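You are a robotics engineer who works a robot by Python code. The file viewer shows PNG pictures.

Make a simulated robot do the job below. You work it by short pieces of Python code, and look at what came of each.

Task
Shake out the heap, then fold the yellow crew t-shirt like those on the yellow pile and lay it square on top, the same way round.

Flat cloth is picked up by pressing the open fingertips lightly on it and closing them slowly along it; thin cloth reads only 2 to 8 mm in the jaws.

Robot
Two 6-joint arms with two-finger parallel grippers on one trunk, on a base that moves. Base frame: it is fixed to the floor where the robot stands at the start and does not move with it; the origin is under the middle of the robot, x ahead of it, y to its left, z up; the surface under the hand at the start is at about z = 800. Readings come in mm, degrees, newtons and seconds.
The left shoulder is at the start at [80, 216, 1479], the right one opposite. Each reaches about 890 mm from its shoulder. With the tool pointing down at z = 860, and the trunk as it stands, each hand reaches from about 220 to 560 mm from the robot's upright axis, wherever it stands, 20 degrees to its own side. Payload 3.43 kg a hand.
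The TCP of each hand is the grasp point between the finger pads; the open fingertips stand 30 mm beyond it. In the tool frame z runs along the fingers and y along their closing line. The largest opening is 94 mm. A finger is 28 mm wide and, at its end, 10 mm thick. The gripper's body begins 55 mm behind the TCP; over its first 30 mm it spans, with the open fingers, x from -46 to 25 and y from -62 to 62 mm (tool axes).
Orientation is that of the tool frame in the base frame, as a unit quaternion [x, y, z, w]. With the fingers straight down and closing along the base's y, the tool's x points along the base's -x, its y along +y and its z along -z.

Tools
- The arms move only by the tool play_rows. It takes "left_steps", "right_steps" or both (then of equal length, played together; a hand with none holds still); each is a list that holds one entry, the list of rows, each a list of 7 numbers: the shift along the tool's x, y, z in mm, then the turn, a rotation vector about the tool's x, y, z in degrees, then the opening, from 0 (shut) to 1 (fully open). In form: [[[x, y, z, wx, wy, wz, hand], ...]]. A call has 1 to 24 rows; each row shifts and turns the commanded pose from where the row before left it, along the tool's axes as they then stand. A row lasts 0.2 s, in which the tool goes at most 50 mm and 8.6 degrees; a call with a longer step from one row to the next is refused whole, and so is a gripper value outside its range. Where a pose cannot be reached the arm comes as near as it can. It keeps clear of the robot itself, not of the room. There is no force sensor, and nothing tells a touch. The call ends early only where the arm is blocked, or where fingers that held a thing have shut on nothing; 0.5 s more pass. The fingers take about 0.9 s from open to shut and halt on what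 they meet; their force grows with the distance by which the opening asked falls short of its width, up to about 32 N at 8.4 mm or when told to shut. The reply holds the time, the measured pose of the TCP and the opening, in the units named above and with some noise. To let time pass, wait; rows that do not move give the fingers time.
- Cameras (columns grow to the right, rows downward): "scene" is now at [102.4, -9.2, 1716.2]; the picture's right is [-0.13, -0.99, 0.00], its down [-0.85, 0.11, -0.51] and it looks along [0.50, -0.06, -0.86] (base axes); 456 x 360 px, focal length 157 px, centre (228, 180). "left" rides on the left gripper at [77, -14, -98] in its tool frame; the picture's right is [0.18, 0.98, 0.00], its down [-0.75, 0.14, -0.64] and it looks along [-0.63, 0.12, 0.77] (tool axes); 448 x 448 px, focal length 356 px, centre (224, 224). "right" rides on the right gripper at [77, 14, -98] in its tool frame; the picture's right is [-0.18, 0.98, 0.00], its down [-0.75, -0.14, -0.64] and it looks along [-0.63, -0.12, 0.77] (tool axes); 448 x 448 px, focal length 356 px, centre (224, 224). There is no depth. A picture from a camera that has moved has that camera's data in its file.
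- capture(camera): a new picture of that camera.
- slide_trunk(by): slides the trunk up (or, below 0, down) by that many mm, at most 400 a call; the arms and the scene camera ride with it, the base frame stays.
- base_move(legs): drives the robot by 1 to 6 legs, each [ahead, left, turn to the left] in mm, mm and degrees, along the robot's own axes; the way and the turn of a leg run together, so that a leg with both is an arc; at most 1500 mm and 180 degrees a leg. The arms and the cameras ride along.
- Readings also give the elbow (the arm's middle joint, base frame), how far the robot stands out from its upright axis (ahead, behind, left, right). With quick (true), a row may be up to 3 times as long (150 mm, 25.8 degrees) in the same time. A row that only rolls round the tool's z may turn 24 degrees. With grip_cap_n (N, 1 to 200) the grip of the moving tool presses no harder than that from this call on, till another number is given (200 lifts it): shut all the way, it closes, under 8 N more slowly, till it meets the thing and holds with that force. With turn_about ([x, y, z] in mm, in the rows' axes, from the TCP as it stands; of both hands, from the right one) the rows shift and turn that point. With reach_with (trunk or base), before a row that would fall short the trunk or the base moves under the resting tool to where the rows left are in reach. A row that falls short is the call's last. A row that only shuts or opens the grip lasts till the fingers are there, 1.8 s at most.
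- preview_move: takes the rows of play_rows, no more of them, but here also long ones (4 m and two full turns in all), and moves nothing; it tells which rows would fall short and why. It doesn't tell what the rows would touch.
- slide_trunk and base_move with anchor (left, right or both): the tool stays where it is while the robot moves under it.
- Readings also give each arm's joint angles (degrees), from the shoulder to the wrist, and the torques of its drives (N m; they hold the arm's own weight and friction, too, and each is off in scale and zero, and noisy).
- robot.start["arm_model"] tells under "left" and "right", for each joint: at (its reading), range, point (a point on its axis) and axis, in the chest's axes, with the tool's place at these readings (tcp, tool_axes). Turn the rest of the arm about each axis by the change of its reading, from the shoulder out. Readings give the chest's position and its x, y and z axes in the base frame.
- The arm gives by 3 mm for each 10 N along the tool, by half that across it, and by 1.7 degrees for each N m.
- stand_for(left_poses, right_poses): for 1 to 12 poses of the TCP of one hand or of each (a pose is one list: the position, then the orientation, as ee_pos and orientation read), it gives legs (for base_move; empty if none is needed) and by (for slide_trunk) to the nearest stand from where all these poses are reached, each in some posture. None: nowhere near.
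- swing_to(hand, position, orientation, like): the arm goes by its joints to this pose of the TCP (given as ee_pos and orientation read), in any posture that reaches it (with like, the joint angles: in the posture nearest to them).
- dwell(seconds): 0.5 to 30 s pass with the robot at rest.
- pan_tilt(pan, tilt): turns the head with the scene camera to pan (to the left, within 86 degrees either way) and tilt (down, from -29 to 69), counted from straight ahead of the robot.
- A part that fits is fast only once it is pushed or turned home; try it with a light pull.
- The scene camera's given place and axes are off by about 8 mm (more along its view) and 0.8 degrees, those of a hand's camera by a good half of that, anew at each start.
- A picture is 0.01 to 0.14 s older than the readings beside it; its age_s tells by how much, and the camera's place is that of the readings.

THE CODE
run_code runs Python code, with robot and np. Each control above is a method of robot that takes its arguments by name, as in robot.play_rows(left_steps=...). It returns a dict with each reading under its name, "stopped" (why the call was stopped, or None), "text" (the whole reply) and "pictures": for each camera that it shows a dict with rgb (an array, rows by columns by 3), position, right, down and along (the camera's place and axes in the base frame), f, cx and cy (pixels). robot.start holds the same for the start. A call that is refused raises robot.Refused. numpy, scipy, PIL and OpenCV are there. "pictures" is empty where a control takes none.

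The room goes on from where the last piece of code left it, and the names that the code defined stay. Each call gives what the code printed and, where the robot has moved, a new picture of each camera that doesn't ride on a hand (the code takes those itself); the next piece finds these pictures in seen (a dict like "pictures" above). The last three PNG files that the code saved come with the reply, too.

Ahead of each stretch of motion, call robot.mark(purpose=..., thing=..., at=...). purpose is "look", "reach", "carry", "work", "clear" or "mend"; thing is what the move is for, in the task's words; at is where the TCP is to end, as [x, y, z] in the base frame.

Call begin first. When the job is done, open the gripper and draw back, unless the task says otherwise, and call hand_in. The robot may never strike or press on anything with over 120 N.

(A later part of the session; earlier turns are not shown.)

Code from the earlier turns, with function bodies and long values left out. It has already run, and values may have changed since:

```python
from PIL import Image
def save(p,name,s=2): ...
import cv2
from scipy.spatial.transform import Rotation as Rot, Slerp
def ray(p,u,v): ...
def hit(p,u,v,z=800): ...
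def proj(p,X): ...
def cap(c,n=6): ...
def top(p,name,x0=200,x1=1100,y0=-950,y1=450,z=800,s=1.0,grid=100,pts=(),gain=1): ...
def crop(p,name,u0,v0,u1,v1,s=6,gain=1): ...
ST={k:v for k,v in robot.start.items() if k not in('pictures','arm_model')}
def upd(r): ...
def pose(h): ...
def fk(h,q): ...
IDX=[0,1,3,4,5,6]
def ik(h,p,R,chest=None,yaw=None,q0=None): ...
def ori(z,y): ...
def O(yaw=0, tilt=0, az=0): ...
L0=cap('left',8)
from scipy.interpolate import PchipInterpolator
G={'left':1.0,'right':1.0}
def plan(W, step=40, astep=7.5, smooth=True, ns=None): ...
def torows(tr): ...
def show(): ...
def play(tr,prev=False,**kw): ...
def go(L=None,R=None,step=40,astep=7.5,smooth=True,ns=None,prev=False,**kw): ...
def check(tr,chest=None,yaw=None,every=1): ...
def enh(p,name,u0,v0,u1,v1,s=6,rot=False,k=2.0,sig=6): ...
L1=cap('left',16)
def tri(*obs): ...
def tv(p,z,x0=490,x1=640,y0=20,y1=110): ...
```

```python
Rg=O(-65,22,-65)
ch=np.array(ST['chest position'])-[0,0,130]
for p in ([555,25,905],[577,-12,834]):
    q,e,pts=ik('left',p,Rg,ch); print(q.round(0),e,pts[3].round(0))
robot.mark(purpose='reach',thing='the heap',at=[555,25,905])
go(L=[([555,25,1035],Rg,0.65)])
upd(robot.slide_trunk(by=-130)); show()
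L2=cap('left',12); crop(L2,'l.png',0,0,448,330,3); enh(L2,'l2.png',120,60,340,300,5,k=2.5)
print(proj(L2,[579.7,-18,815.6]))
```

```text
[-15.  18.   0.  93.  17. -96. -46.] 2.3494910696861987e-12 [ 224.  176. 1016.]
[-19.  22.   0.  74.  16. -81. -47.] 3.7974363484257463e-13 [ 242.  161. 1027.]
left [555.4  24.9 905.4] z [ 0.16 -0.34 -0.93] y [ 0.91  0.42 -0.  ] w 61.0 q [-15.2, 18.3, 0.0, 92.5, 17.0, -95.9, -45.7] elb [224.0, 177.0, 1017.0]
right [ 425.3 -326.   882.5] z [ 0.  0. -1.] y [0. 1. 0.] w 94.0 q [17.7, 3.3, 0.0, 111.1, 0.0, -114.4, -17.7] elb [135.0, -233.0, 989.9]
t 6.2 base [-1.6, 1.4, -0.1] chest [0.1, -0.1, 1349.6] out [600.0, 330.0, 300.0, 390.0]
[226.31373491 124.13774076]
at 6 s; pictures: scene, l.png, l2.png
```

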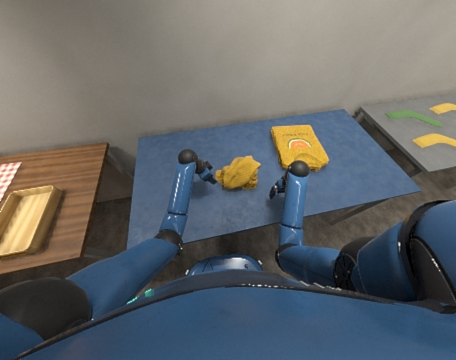

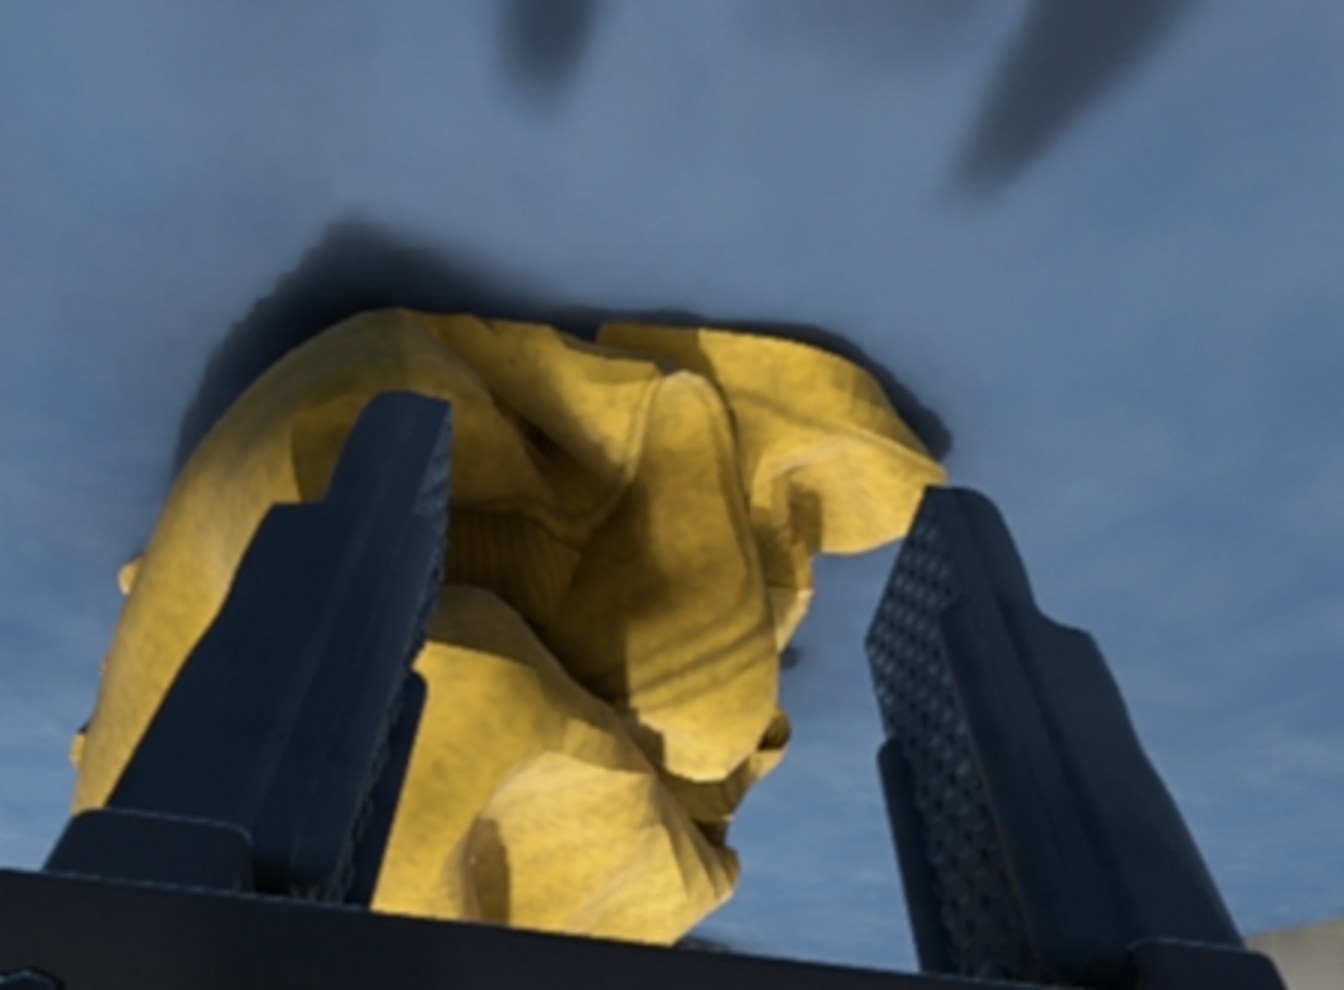

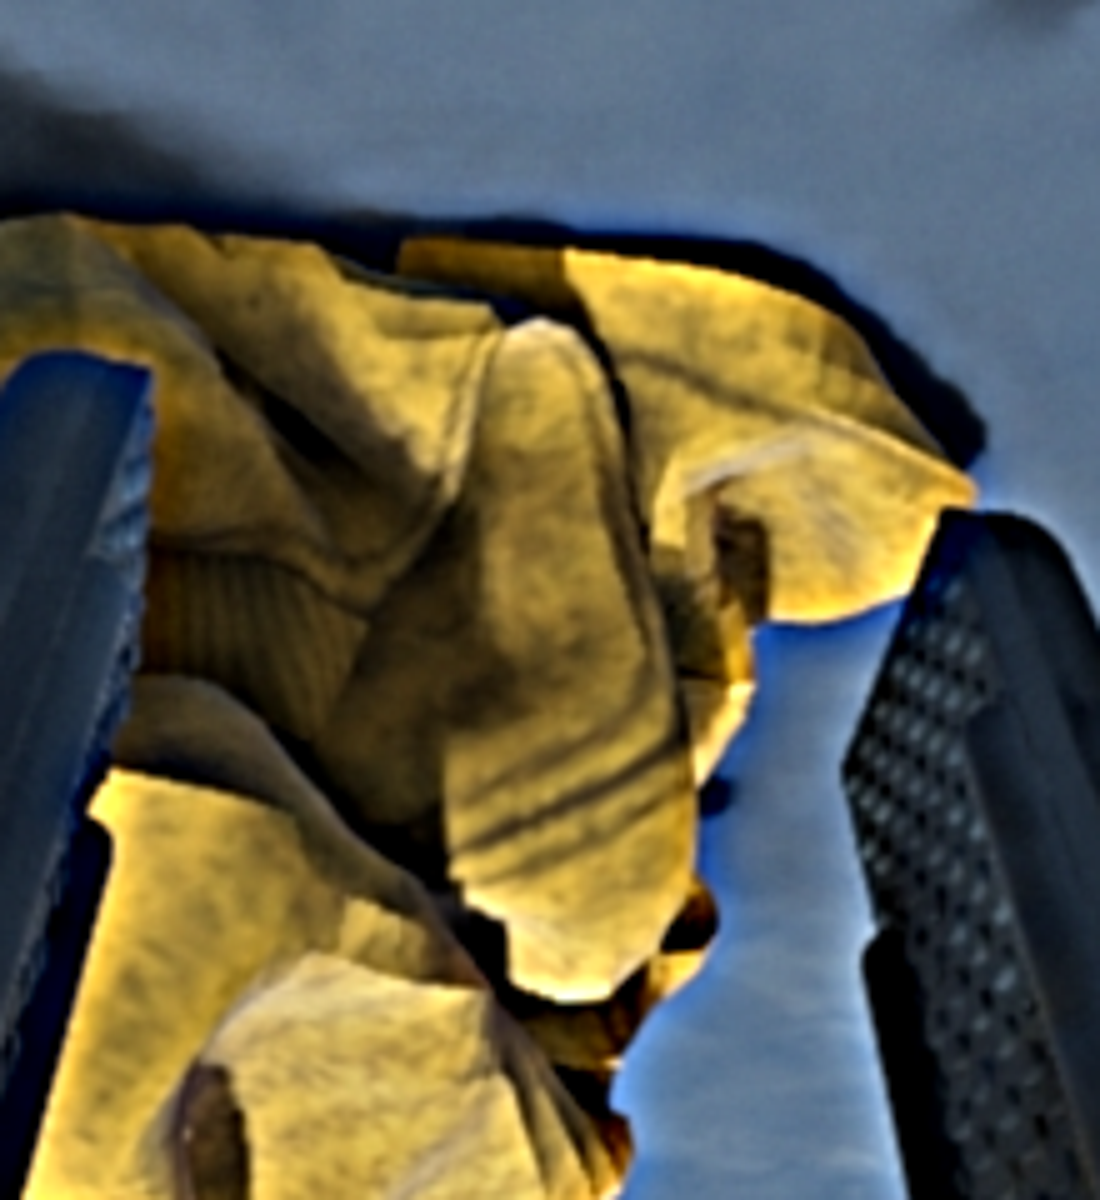

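```python
print(tri((L0,40.5,93),(L1,290.7,158.9),(L2,227,124)))
print('seam mid',tri((L0,0,98),(L2,120+455/5,60+480/5)))
def tcp(tip,R): return np.array(tip,float)-30*R.as_matrix()[:,2]
Rg=O(-75,22,-75)
tip=np.array([579,-25,807.])
pg=tcp(tip,Rg); print(pg)
robot.mark(purpose='reach',thing='shoulder of the yellow t-shirt',at=pg.tolist())
go(L=[(pg-35*Rg.as_matrix()[:,2],Rg,0.45),(pg,Rg,0.45)],step=[25,15]); show(); print(ST['left_joint torques'])
L3=cap('left',6); crop(L3,'l.png',0,0,448,330,2.5)
```

```text
(array([579.9, -18. , 815.3]), [1.1, 1.0, 0.2])
seam mid (array([591.6, -54.1, 810.8]), [0.1, 0.1])
[576.09134038 -14.1447345  834.81551564]
left [575.9 -14.2 834.7] z [ 0.1  -0.36 -0.93] y [0.97 0.26 0.  ] w 42.0 q [-18.1, 23.9, 0.0, 71.2, 18.3, -82.9, -57.4] elb [252.0, 159.0, 1033.0]
right [ 425.  -325.9  882. ] z [ 0.  0. -1.] y [0. 1. 0.] w 94.0 q [17.7, 3.3, 0.0, 111.1, 0.0, -114.4, -17.7] elb [135.0, -233.0, 989.9]
t 7.6 base [-1.6, 1.4, -0.1] chest [-0.0, 0.0, 1349.6] out [620.0, 330.0, 300.0, 390.0]
[1.05, 14.61, 0.45, 7.19, 0.24, 0.17, 0.01]
at 8 s; pictures: scene, l.png
```

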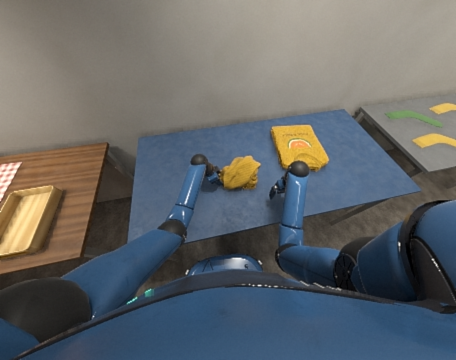

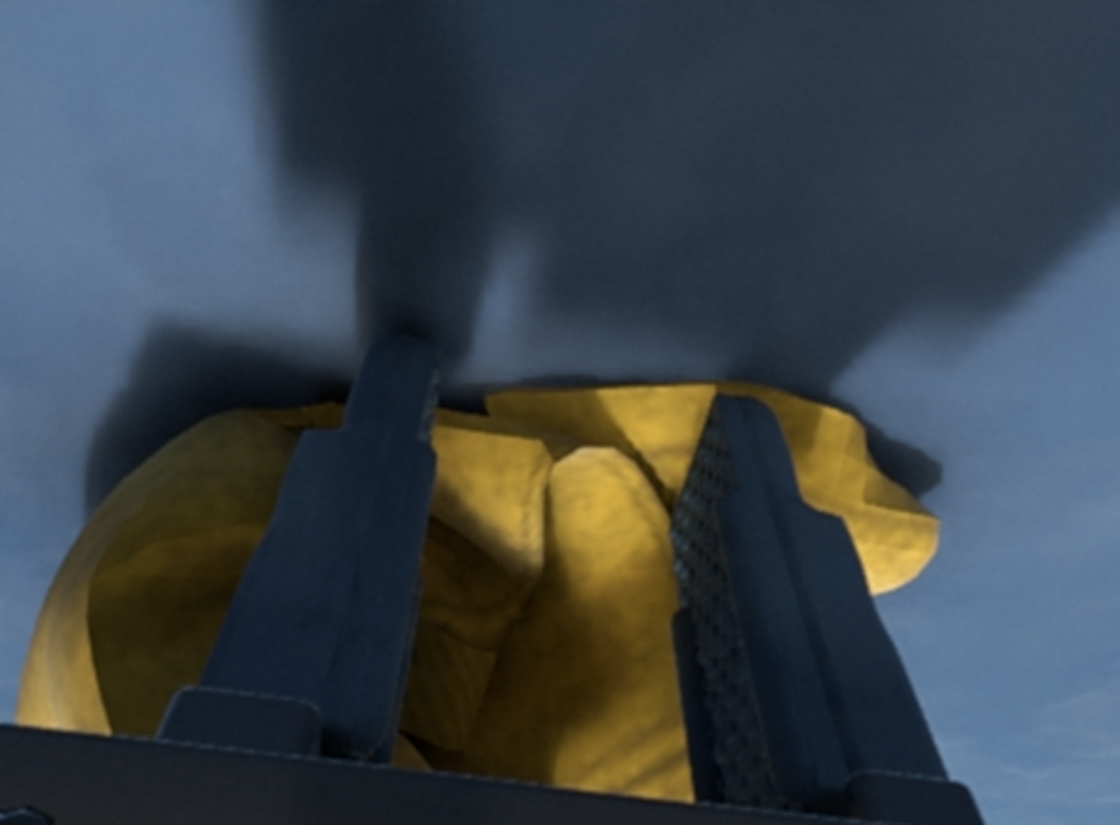

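```python
robot.mark(purpose='work',thing='shoulder of the yellow t-shirt',at=pg.tolist())
go(L=[(None,None,0.0),(None,None,0.0)],ns=[3,1]); show()
L3=cap('left',4); crop(L3,'l.png',0,0,448,330,2)
RLh=O(-115,95,-25)
trL=plan({'left':[([560,-40,1000],O(-85,35,-45),0),([510,0,1300],O(-105,65,-25),0),([490,20,1640],RLh,0)],
          'right':[([410,-330,980],O(10,20,30),1),([380,-320,1100],O(30,50,45),1),([350,-280,1200],O(55,75,55),1)]},step=42)
check(trL,every=3)
```

```text
left [575.5 -13.8 834.6] z [ 0.1  -0.36 -0.93] y [0.97 0.26 0.  ] w 4.6 q [-18.2, 23.9, 0.0, 71.3, 18.2, -83.0, -57.4] elb [252.0, 159.0, 1033.0]
right [ 424.9 -325.9  881.9] z [ 0.  0. -1.] y [0. 1. 0.] w 94.0 q [17.7, 3.3, 0.0, 111.0, 0.0, -114.4, -17.7] elb [135.0, -233.0, 989.9]
t 14.2 base [-1.6, 1.4, -0.1] chest [-0.1, 0.0, 1349.5] out [620.0, 330.0, 300.0, 390.0]
left 0 [576. -14. 835.] [-18.  24.  71.  18. -83. -57.] err 0 elb [ 251.  159. 1033.] wr [ 555.   60. 1025.]
left 3 [567. -35. 932.] [-22.  19.  94.  14. -88. -56.] err 0 elb [ 224.  158. 1020.] wr [ 508.   44. 1111.]
left 6 [ 555.  -39. 1036.] [-24.  19. 112.  10. -94. -59.] err 0 elb [ 217.  153. 1018.] wr [ 459.   43. 1197.]
left 9 [ 534.  -23. 1147.] [ -26.   22.  128.    3. -101.  -66.] err 0 elb [ 230.  140. 1026.] wr [ 401.   55. 1282.]
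left 12 [ 514.   -4. 1262.] [ -27.   30.  139.   -2. -109.  -76.] err 0 elb [ 271.  116. 1056.] wr [ 353.   74. 1362.]
left 15 [ 504.    6. 1375.] [ -27.   45.  142.   -3. -115.  -83.] err 2 elb [ 329.   85. 1118.] wr [ 327.   86. 1438.]
left 18 [ 495.   14. 1489.] [ -27.   59.  139.   -3. -115.  -87.] err 12 elb [ 374.   64. 1196.] wr [ 316.   94. 1509.]
left 21 [ 490.   19. 1602.] [ -26.   76.  131.   -2. -115.  -90.] err 0 elb [ 403.   56. 1296.] wr [ 305.  105. 1596.]
right 0 [ 425. -326.  882.] [  18.    3.  111.    0. -114.  -18.] err 0 elb [ 135. -233.  990.] wr [ 425. -326. 1087.]
right 3 [ 416. -329.  943.] [  24.    1.  124.   11. -115.  -25.] err 10 elb [ 116. -232.  988.] wr [ 375. -347. 1136.]
right 6 [ 407. -330.  997.] [  31.   -1.  132.   24. -115.  -30.] err 21 elb [ 105. -231.  987.] wr [ 331. -368. 1168.]
right 9 [ 395. -327. 1044.] [  38.   -1.  137.   40. -115.  -33.] err 32 elb [ 102. -233.  987.] wr [ 296. -388. 1187.]
right 12 [ 384. -322. 1087.] [  45.   -0.  139.   57. -115.  -34.] err 37 elb [ 105. -241.  987.] wr [ 273. -409. 1202.]
right 15 [ 373. -315. 1125.] [  49.    2.  140.   72. -115.  -32.] err 34 elb [ 113. -255.  989.] wr [ 258. -425. 1219.]
right 18 [ 363. -302. 1160.] [  53.    6.  141.   85. -115.  -30.] err 21 elb [ 123. -273.  992.] wr [ 246. -435. 1239.]
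right 21 [ 353. -286. 1191.] [  55.    8.  142.   97. -115.  -29.] err 0 elb [ 129. -287.  996.] wr [ 237. -443. 1253.]
at 14 s; pictures: scene, l.png
```

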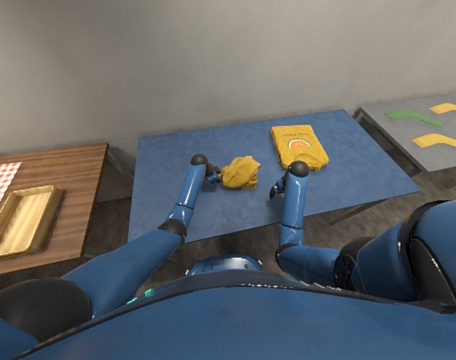

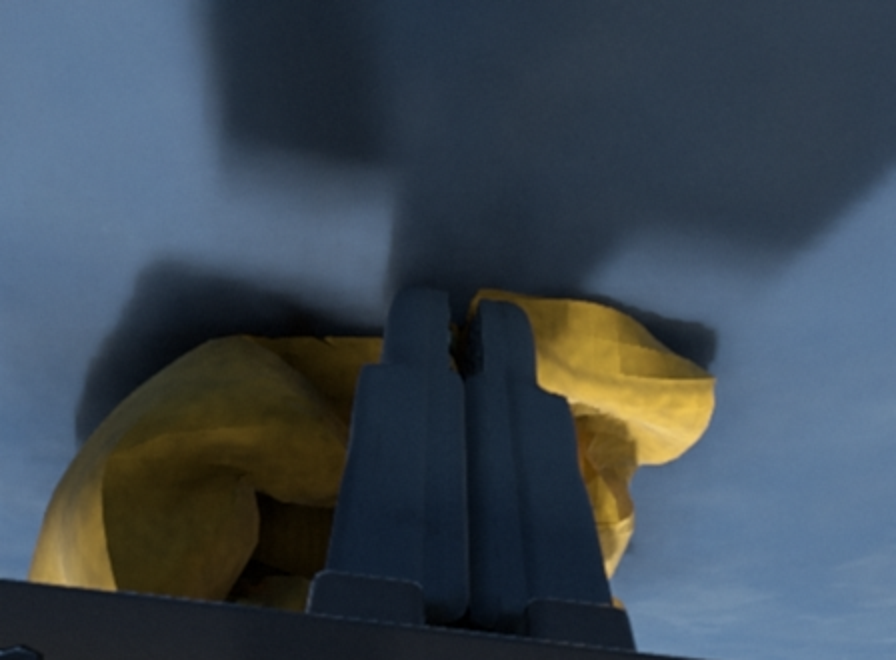

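```python
def worst(tr,chest=None,yaw=None):
    for h,(Pp,Rs,gs) in tr.items():
        q=ST[h+'_joint angles']; es=[];Q=[];E=[]
        for i in range(len(Pp)):
            q,e,pts=ik(h,Pp[i],Rs[i],chest,yaw,q); es.append(e);Q.append(q[IDX]);E.append(pts[3])
        Q=np.array(Q);E=np.array(E); k=E[:,2].argmin()
        print(h,len(Pp)-1,'rows; max err %.0f at %d'%(max(es),np.argmax(es)),'qmin',Q.min(0).round(0),'qmax',Q.max(0).round(0),'max dq',np.abs(np.diff(Q,axis=0)).max().round(0),'low elbow',E[k].round(0),'last q',Q[-1].round(0))
RLh=O(-115,100,-25)
trL=plan({'left':[([565,-40,1000],O(-85,35,-45),0),([530,0,1300],O(-105,75,-25),0),([500,20,1650],RLh,0)],
          'right':[([430,-330,960],O(10,32,20),1),([410,-320,1080],O(25,68,35),1),([370,-270,1200],O(50,88,50),1)]},step=42)
worst(trL); play(trL,prev=True);
```

```text
left 22 rows; max err 0 at 13 qmin [ -26.   19.   71.   -1. -108.  -90.] qmax [-18.  78. 142.  18. -83. -56.] max dq 8.0 low elbow [ 217.  152. 1018.] last q [ -25.   78.  127.    0. -105.  -90.]
right 22 rows; max err 0 at 19 qmin [  18.   -5.  111.    0. -114.  -42.] qmax [  53.    3.  141.   99. -100.  -18.] max dq 6.0 low elbow [  83. -219.  985.] last q [  53.   -1.  141.   99. -100.  -39.]
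22 rows every row is in reach
at 14 s; pictures: scene
```

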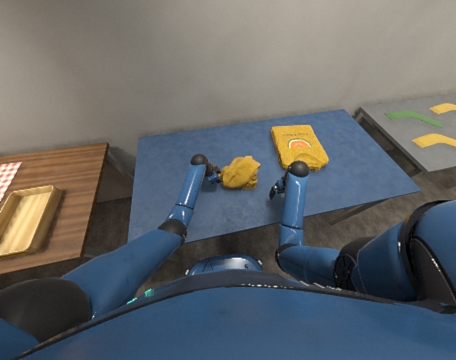

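```python
S1=cap('scene',10)
robot.mark(purpose='work',thing='the heap (lift it to shake it out)',at=[500,20,1650])
play(trL); show()
S2=cap('scene',8); crop(S2,'s.png',100,0,380,260,4)
R2=cap('right',6); crop(R2,'r.png',0,0,448,330,2.5)
```

```text
left off by [ 3.9  0.5 -0.3] time: 19.2
left_ee_pos: [503.9, 20.5, 1649.7]
left_orientation: [0.542, 0.347, 0.411, 0.646]
left_gripper_width: 4.4
left_joint angles: [-24.6, 78.0, 0.0, 126.5, 0.3, -104.6, -89.6]
left_joint torques: [0.53, 16.86, 0.12, 0.74, 0.0, 1.5, 0.01]
left_elbow: [409.0, 65.0, 1311.0]
right_ee_pos: [370.6, 
left [ 503.9   20.5 1649.7] z [ 0.89 -0.41  0.17] y [-0.15  0.08  0.99] w 4.4 q [-24.6, 78.0, 0.0, 126.5, 0.3, -104.6, -89.6] elb [409.0, 65.0, 1311.0]
right [ 370.6 -270.3 1199.6] z [ 0.64  0.77 -0.04] y [-0.77  0.64 -0.  ] w 94.0 q [53.2, -0.6, 0.0, 141.0, 98.8, -100.0, -39.3] elb [100.0, -242.0, 987.0]
t 19.2 base [-1.6, 1.4, -0.1] chest [0.5, -0.1, 1349.5] out [540.0, 330.0, 310.0, 490.0]
at 22 s; pictures: scene, s.png, r.png
```

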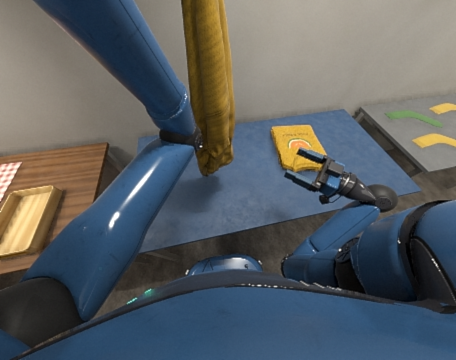

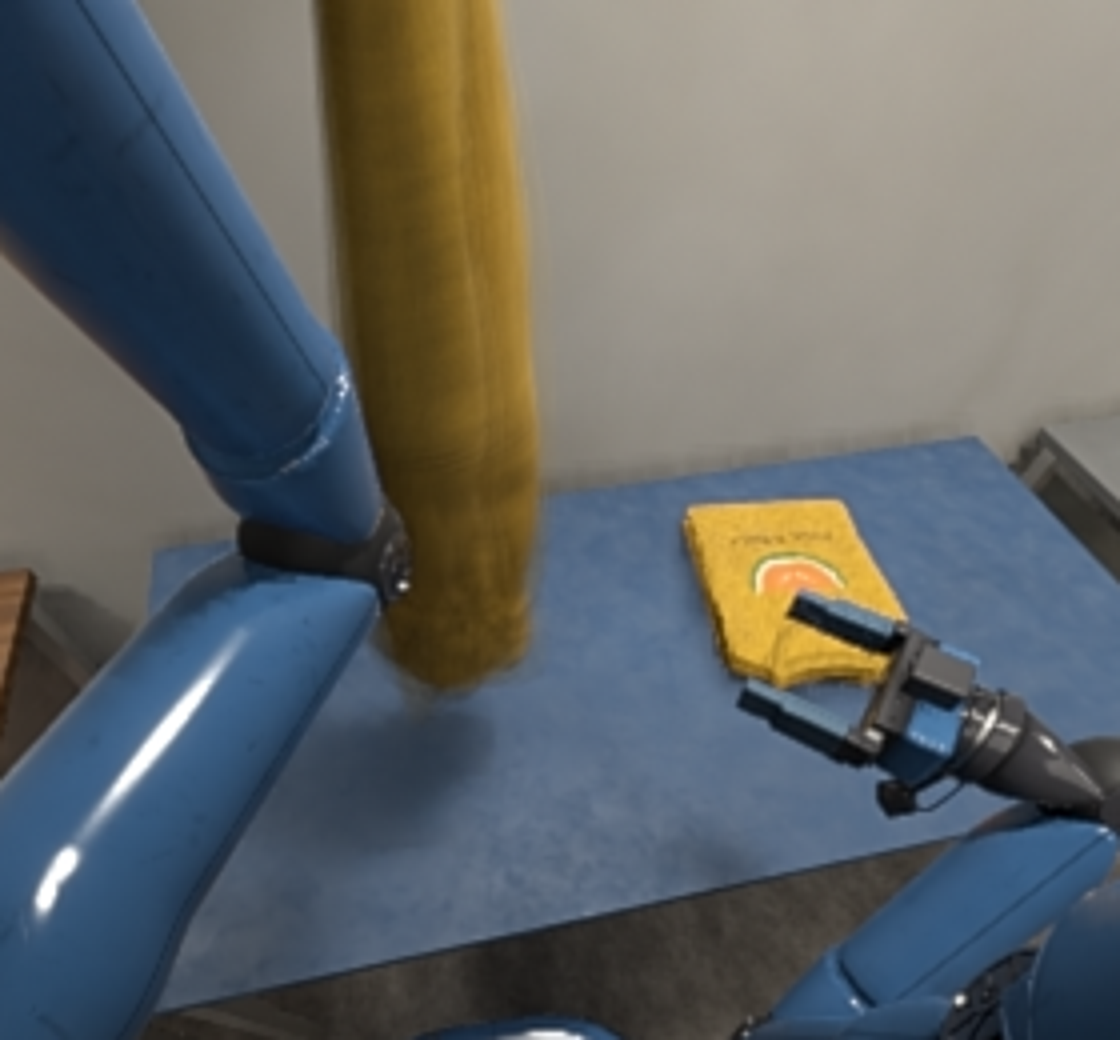

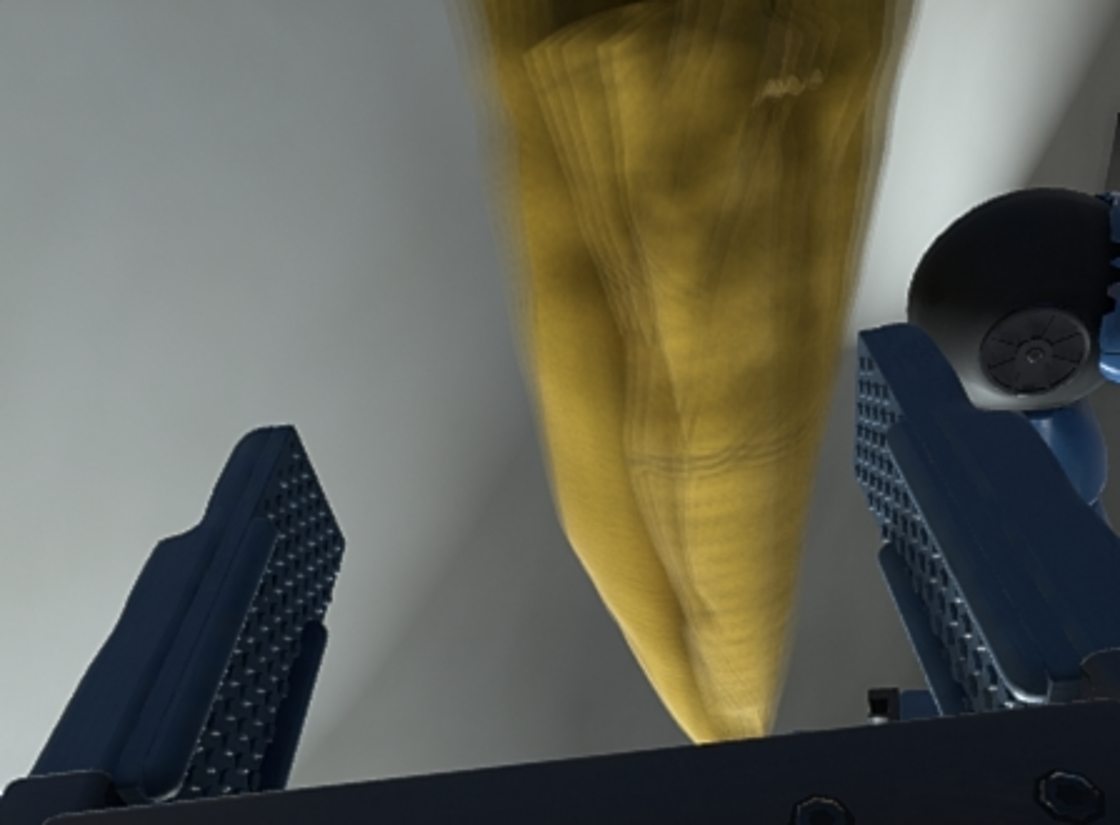

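```python
upd(robot.dwell(seconds=2))
R2=cap('right',1); 
def flip(p,name,s=3,gain=1,box=(0,0,448,330)):
    im=Image.fromarray(np.clip(p['rgb'].astype(float)*gain,0,255).astype(np.uint8)).crop(box); im.resize((int(im.width*s),int(im.height*s)),Image.BICUBIC).rotate(180).save(name)
flip(R2,'r.png',3,1.3)
enh(R2,'r2.png',170,0,380,310,4,rot=True,k=2.5)
S2=cap('scene',1); crop(S2,'s.png',140,0,290,200,6,gain=1.5)
```

```text
at 28 s; pictures: scene, r.png, r2.png, s.png
```

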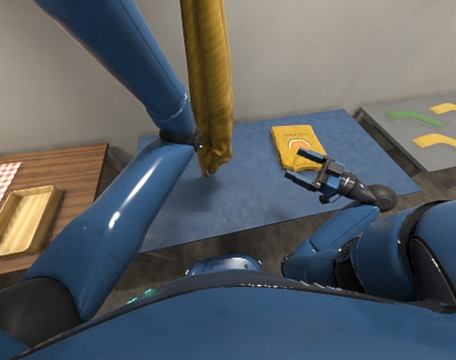

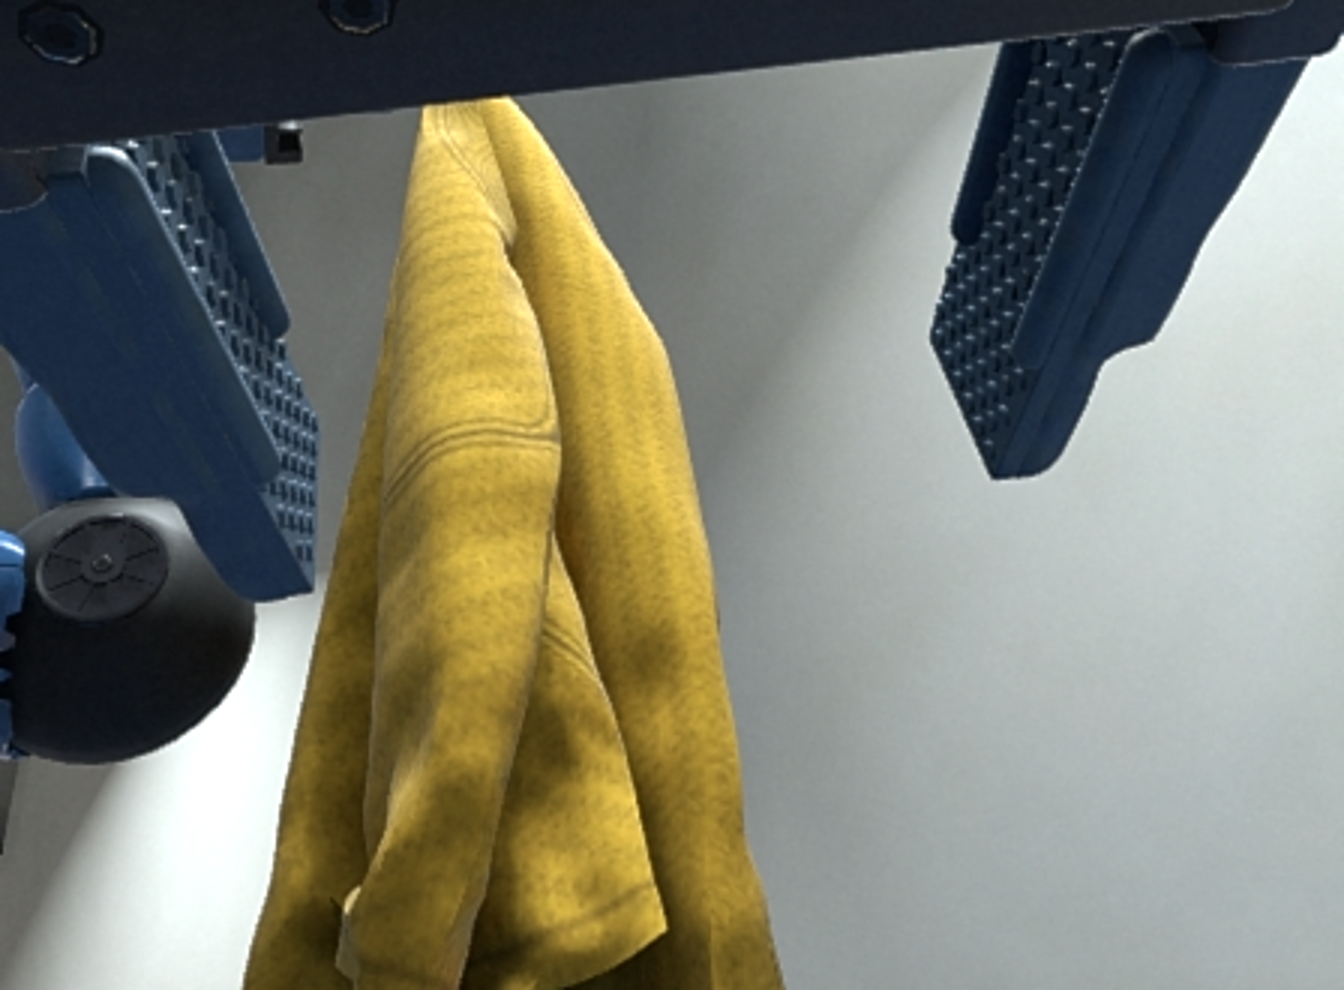

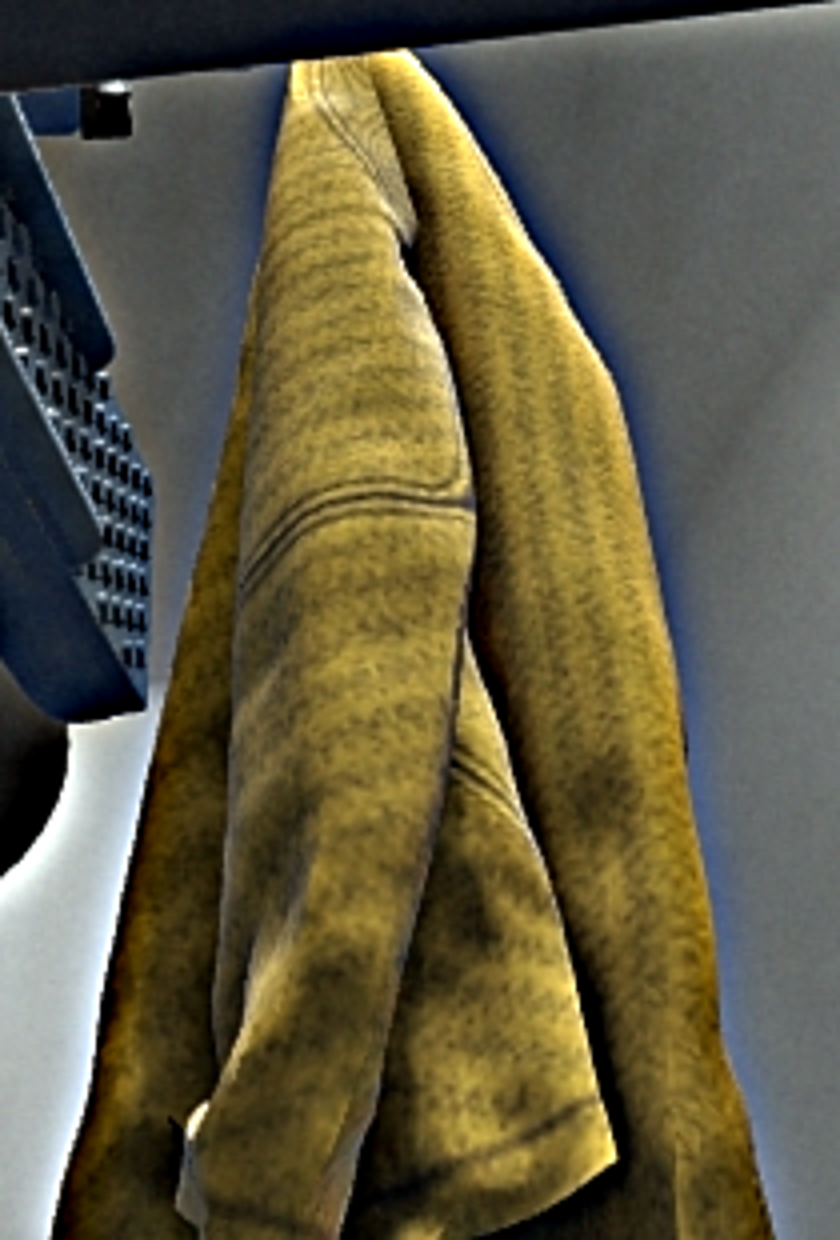

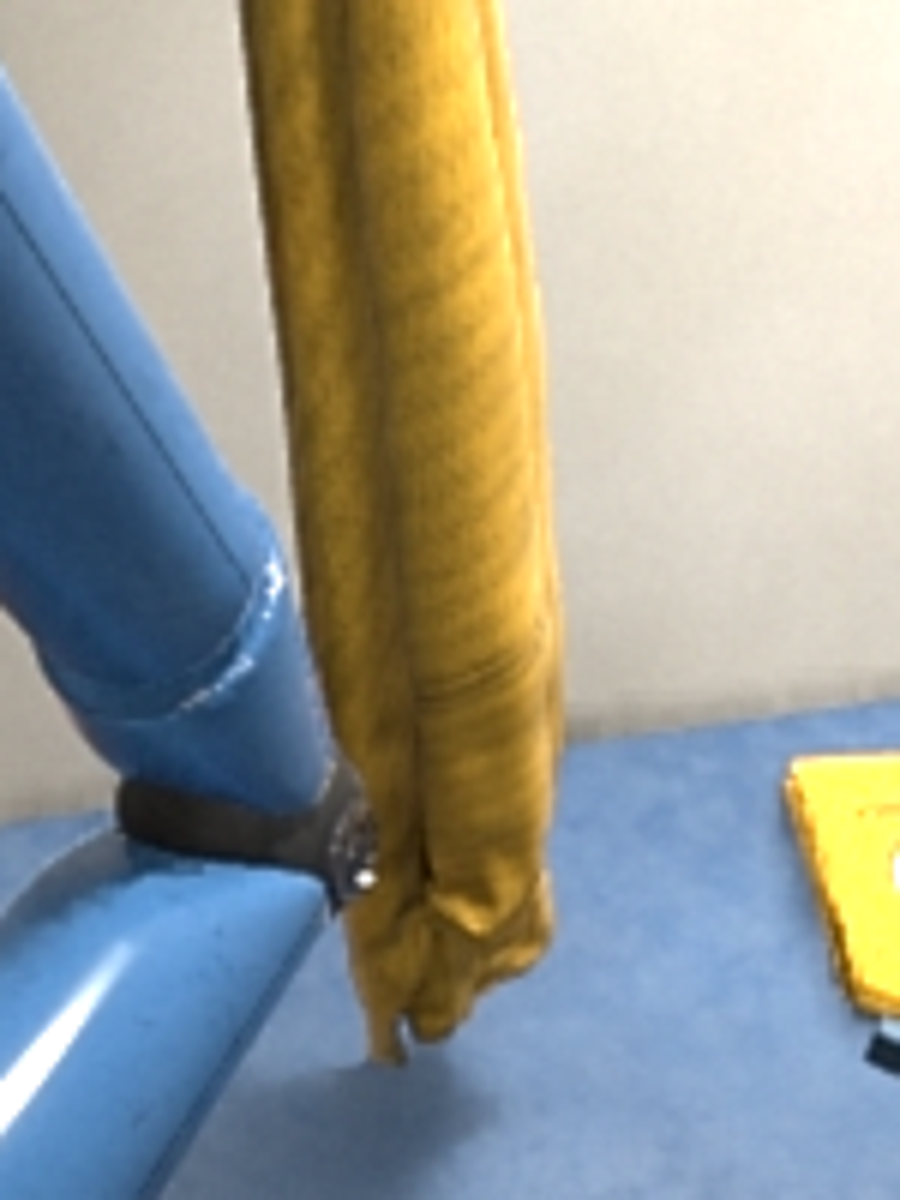

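```python
R2=cap('right',1); S2=cap('scene',1)
flip(R2,'r.png',3,1.3); enh(S2,'s.png',190,60,250,180,10,k=2.5,sig=3)
print(tri((R2,262,182.3),(S2,231.7,107.5)))
print('armhole left',tri((R2,448-387/3,330-497/3),(S2,140+415/6,695/6)))
print('sleeve nub',tri((R2,448-345/3,330-900/3),(S2,140+435/6,895/6)))
print('bottom',hit(S2,140+390/6,1062/6,800))
L4=cap('left',1); crop(L4,'l.png',0,0,448,448,2)
```

```text
(array([ 499.8,  -78.8, 1318.8]), [12.2, 12.2])
armhole left (array([ 466.8,  -13.7, 1325.2]), [13.2, 13.2])
sleeve nub (array([ 459.5,   -5.7, 1197.4]), [5.8, 5.8])
bottom [600.87153571  63.58003029 800.        ]
at 28 s; pictures: r.png, s.png, l.png
```

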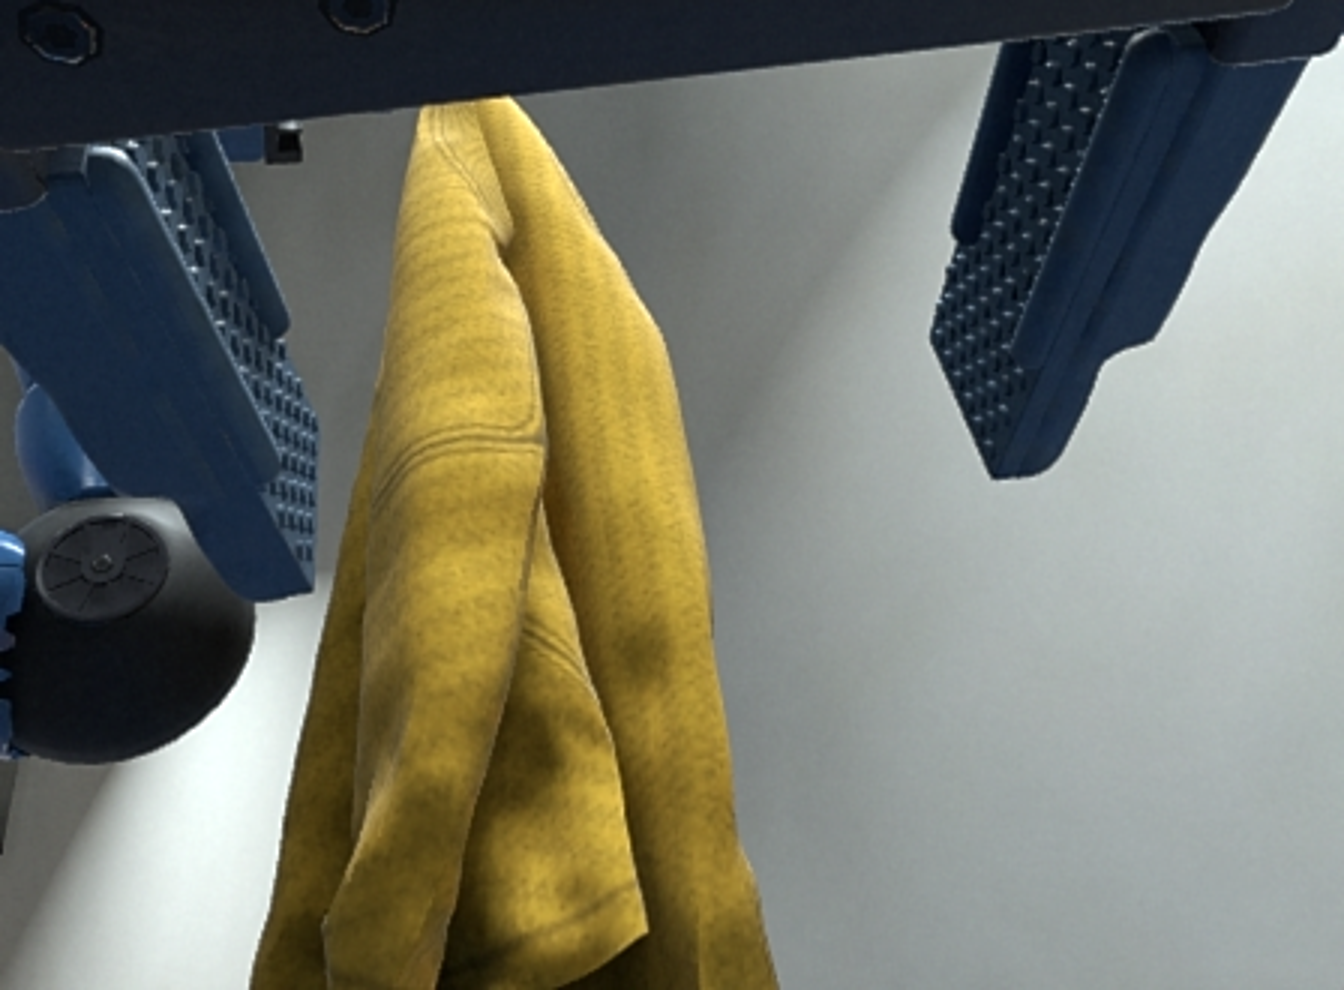

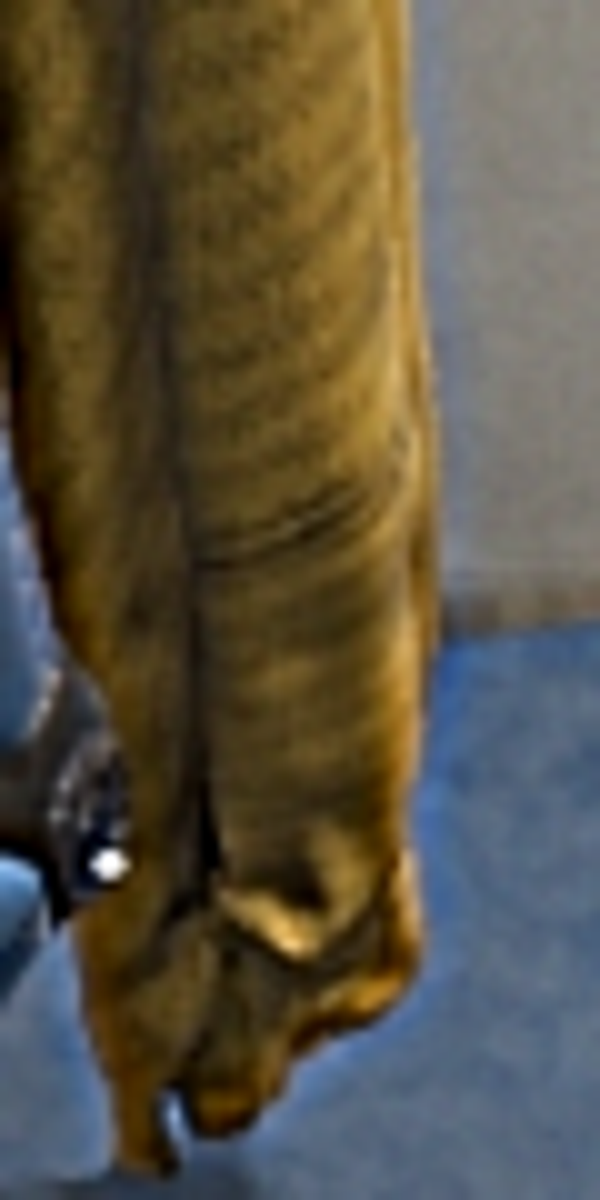

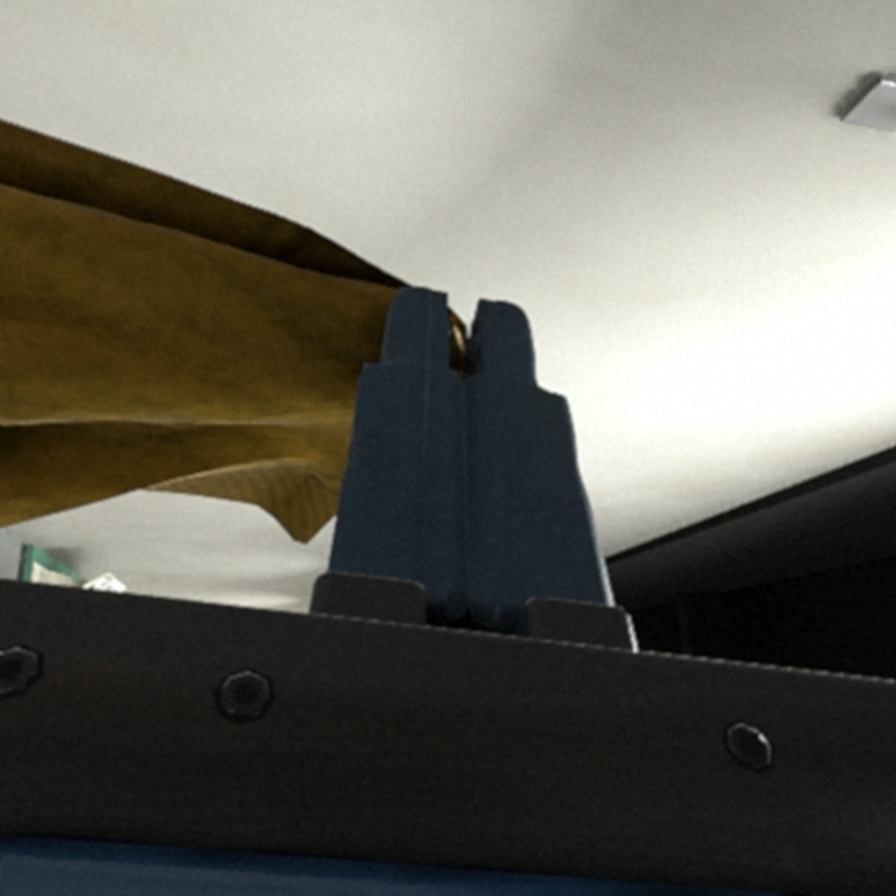

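```python
def tips(h,w=None):
    p,R=pose(h); w=ST[h+'_gripper_width'] if w is None else w
    return np.array([p+R.apply([sx*14,sy*(w/2+d),30]) for sy in(-1,1) for sx in(-1,1) for d in(0,10)])
def over(p,name,X,box,s=8,gain=1.3):
    im=Image.fromarray(np.clip(p['rgb'].astype(float)*gain,0,255).astype(np.uint8)).crop(box); im=np.array(im.resize((int(im.width*s),int(im.height*s)),Image.BICUBIC))
    for uv in proj(p,np.array(X)): cv2.circle(im,(int((uv[0]-box[0])*s),int((uv[1]-box[1])*s)),3,(255,0,0),-1)
    Image.fromarray(im).save(name)
S2=cap('scene',10)
over(S2,'s.png',tips('right'),(262,118,362,208),12)
over(R2,'r.png',tips('right'),(0,0,448,330),3)
print({k:v for k,v in S2.items() if k!='rgb'})
```

```text
{'position': array([ 102.6,   -9.3, 1586.8]), 'right': array([-0.1263, -0.992 ,  0.    ]), 'down': array([-0.8542,  0.1088, -0.5084]), 'along': array([ 0.5044, -0.0642, -0.8611]), 'f': 157.2, 'cx': 228.0, 'cy': 180.0, 'age_s': 0.093}
at 28 s; pictures: s.png, r.png
```

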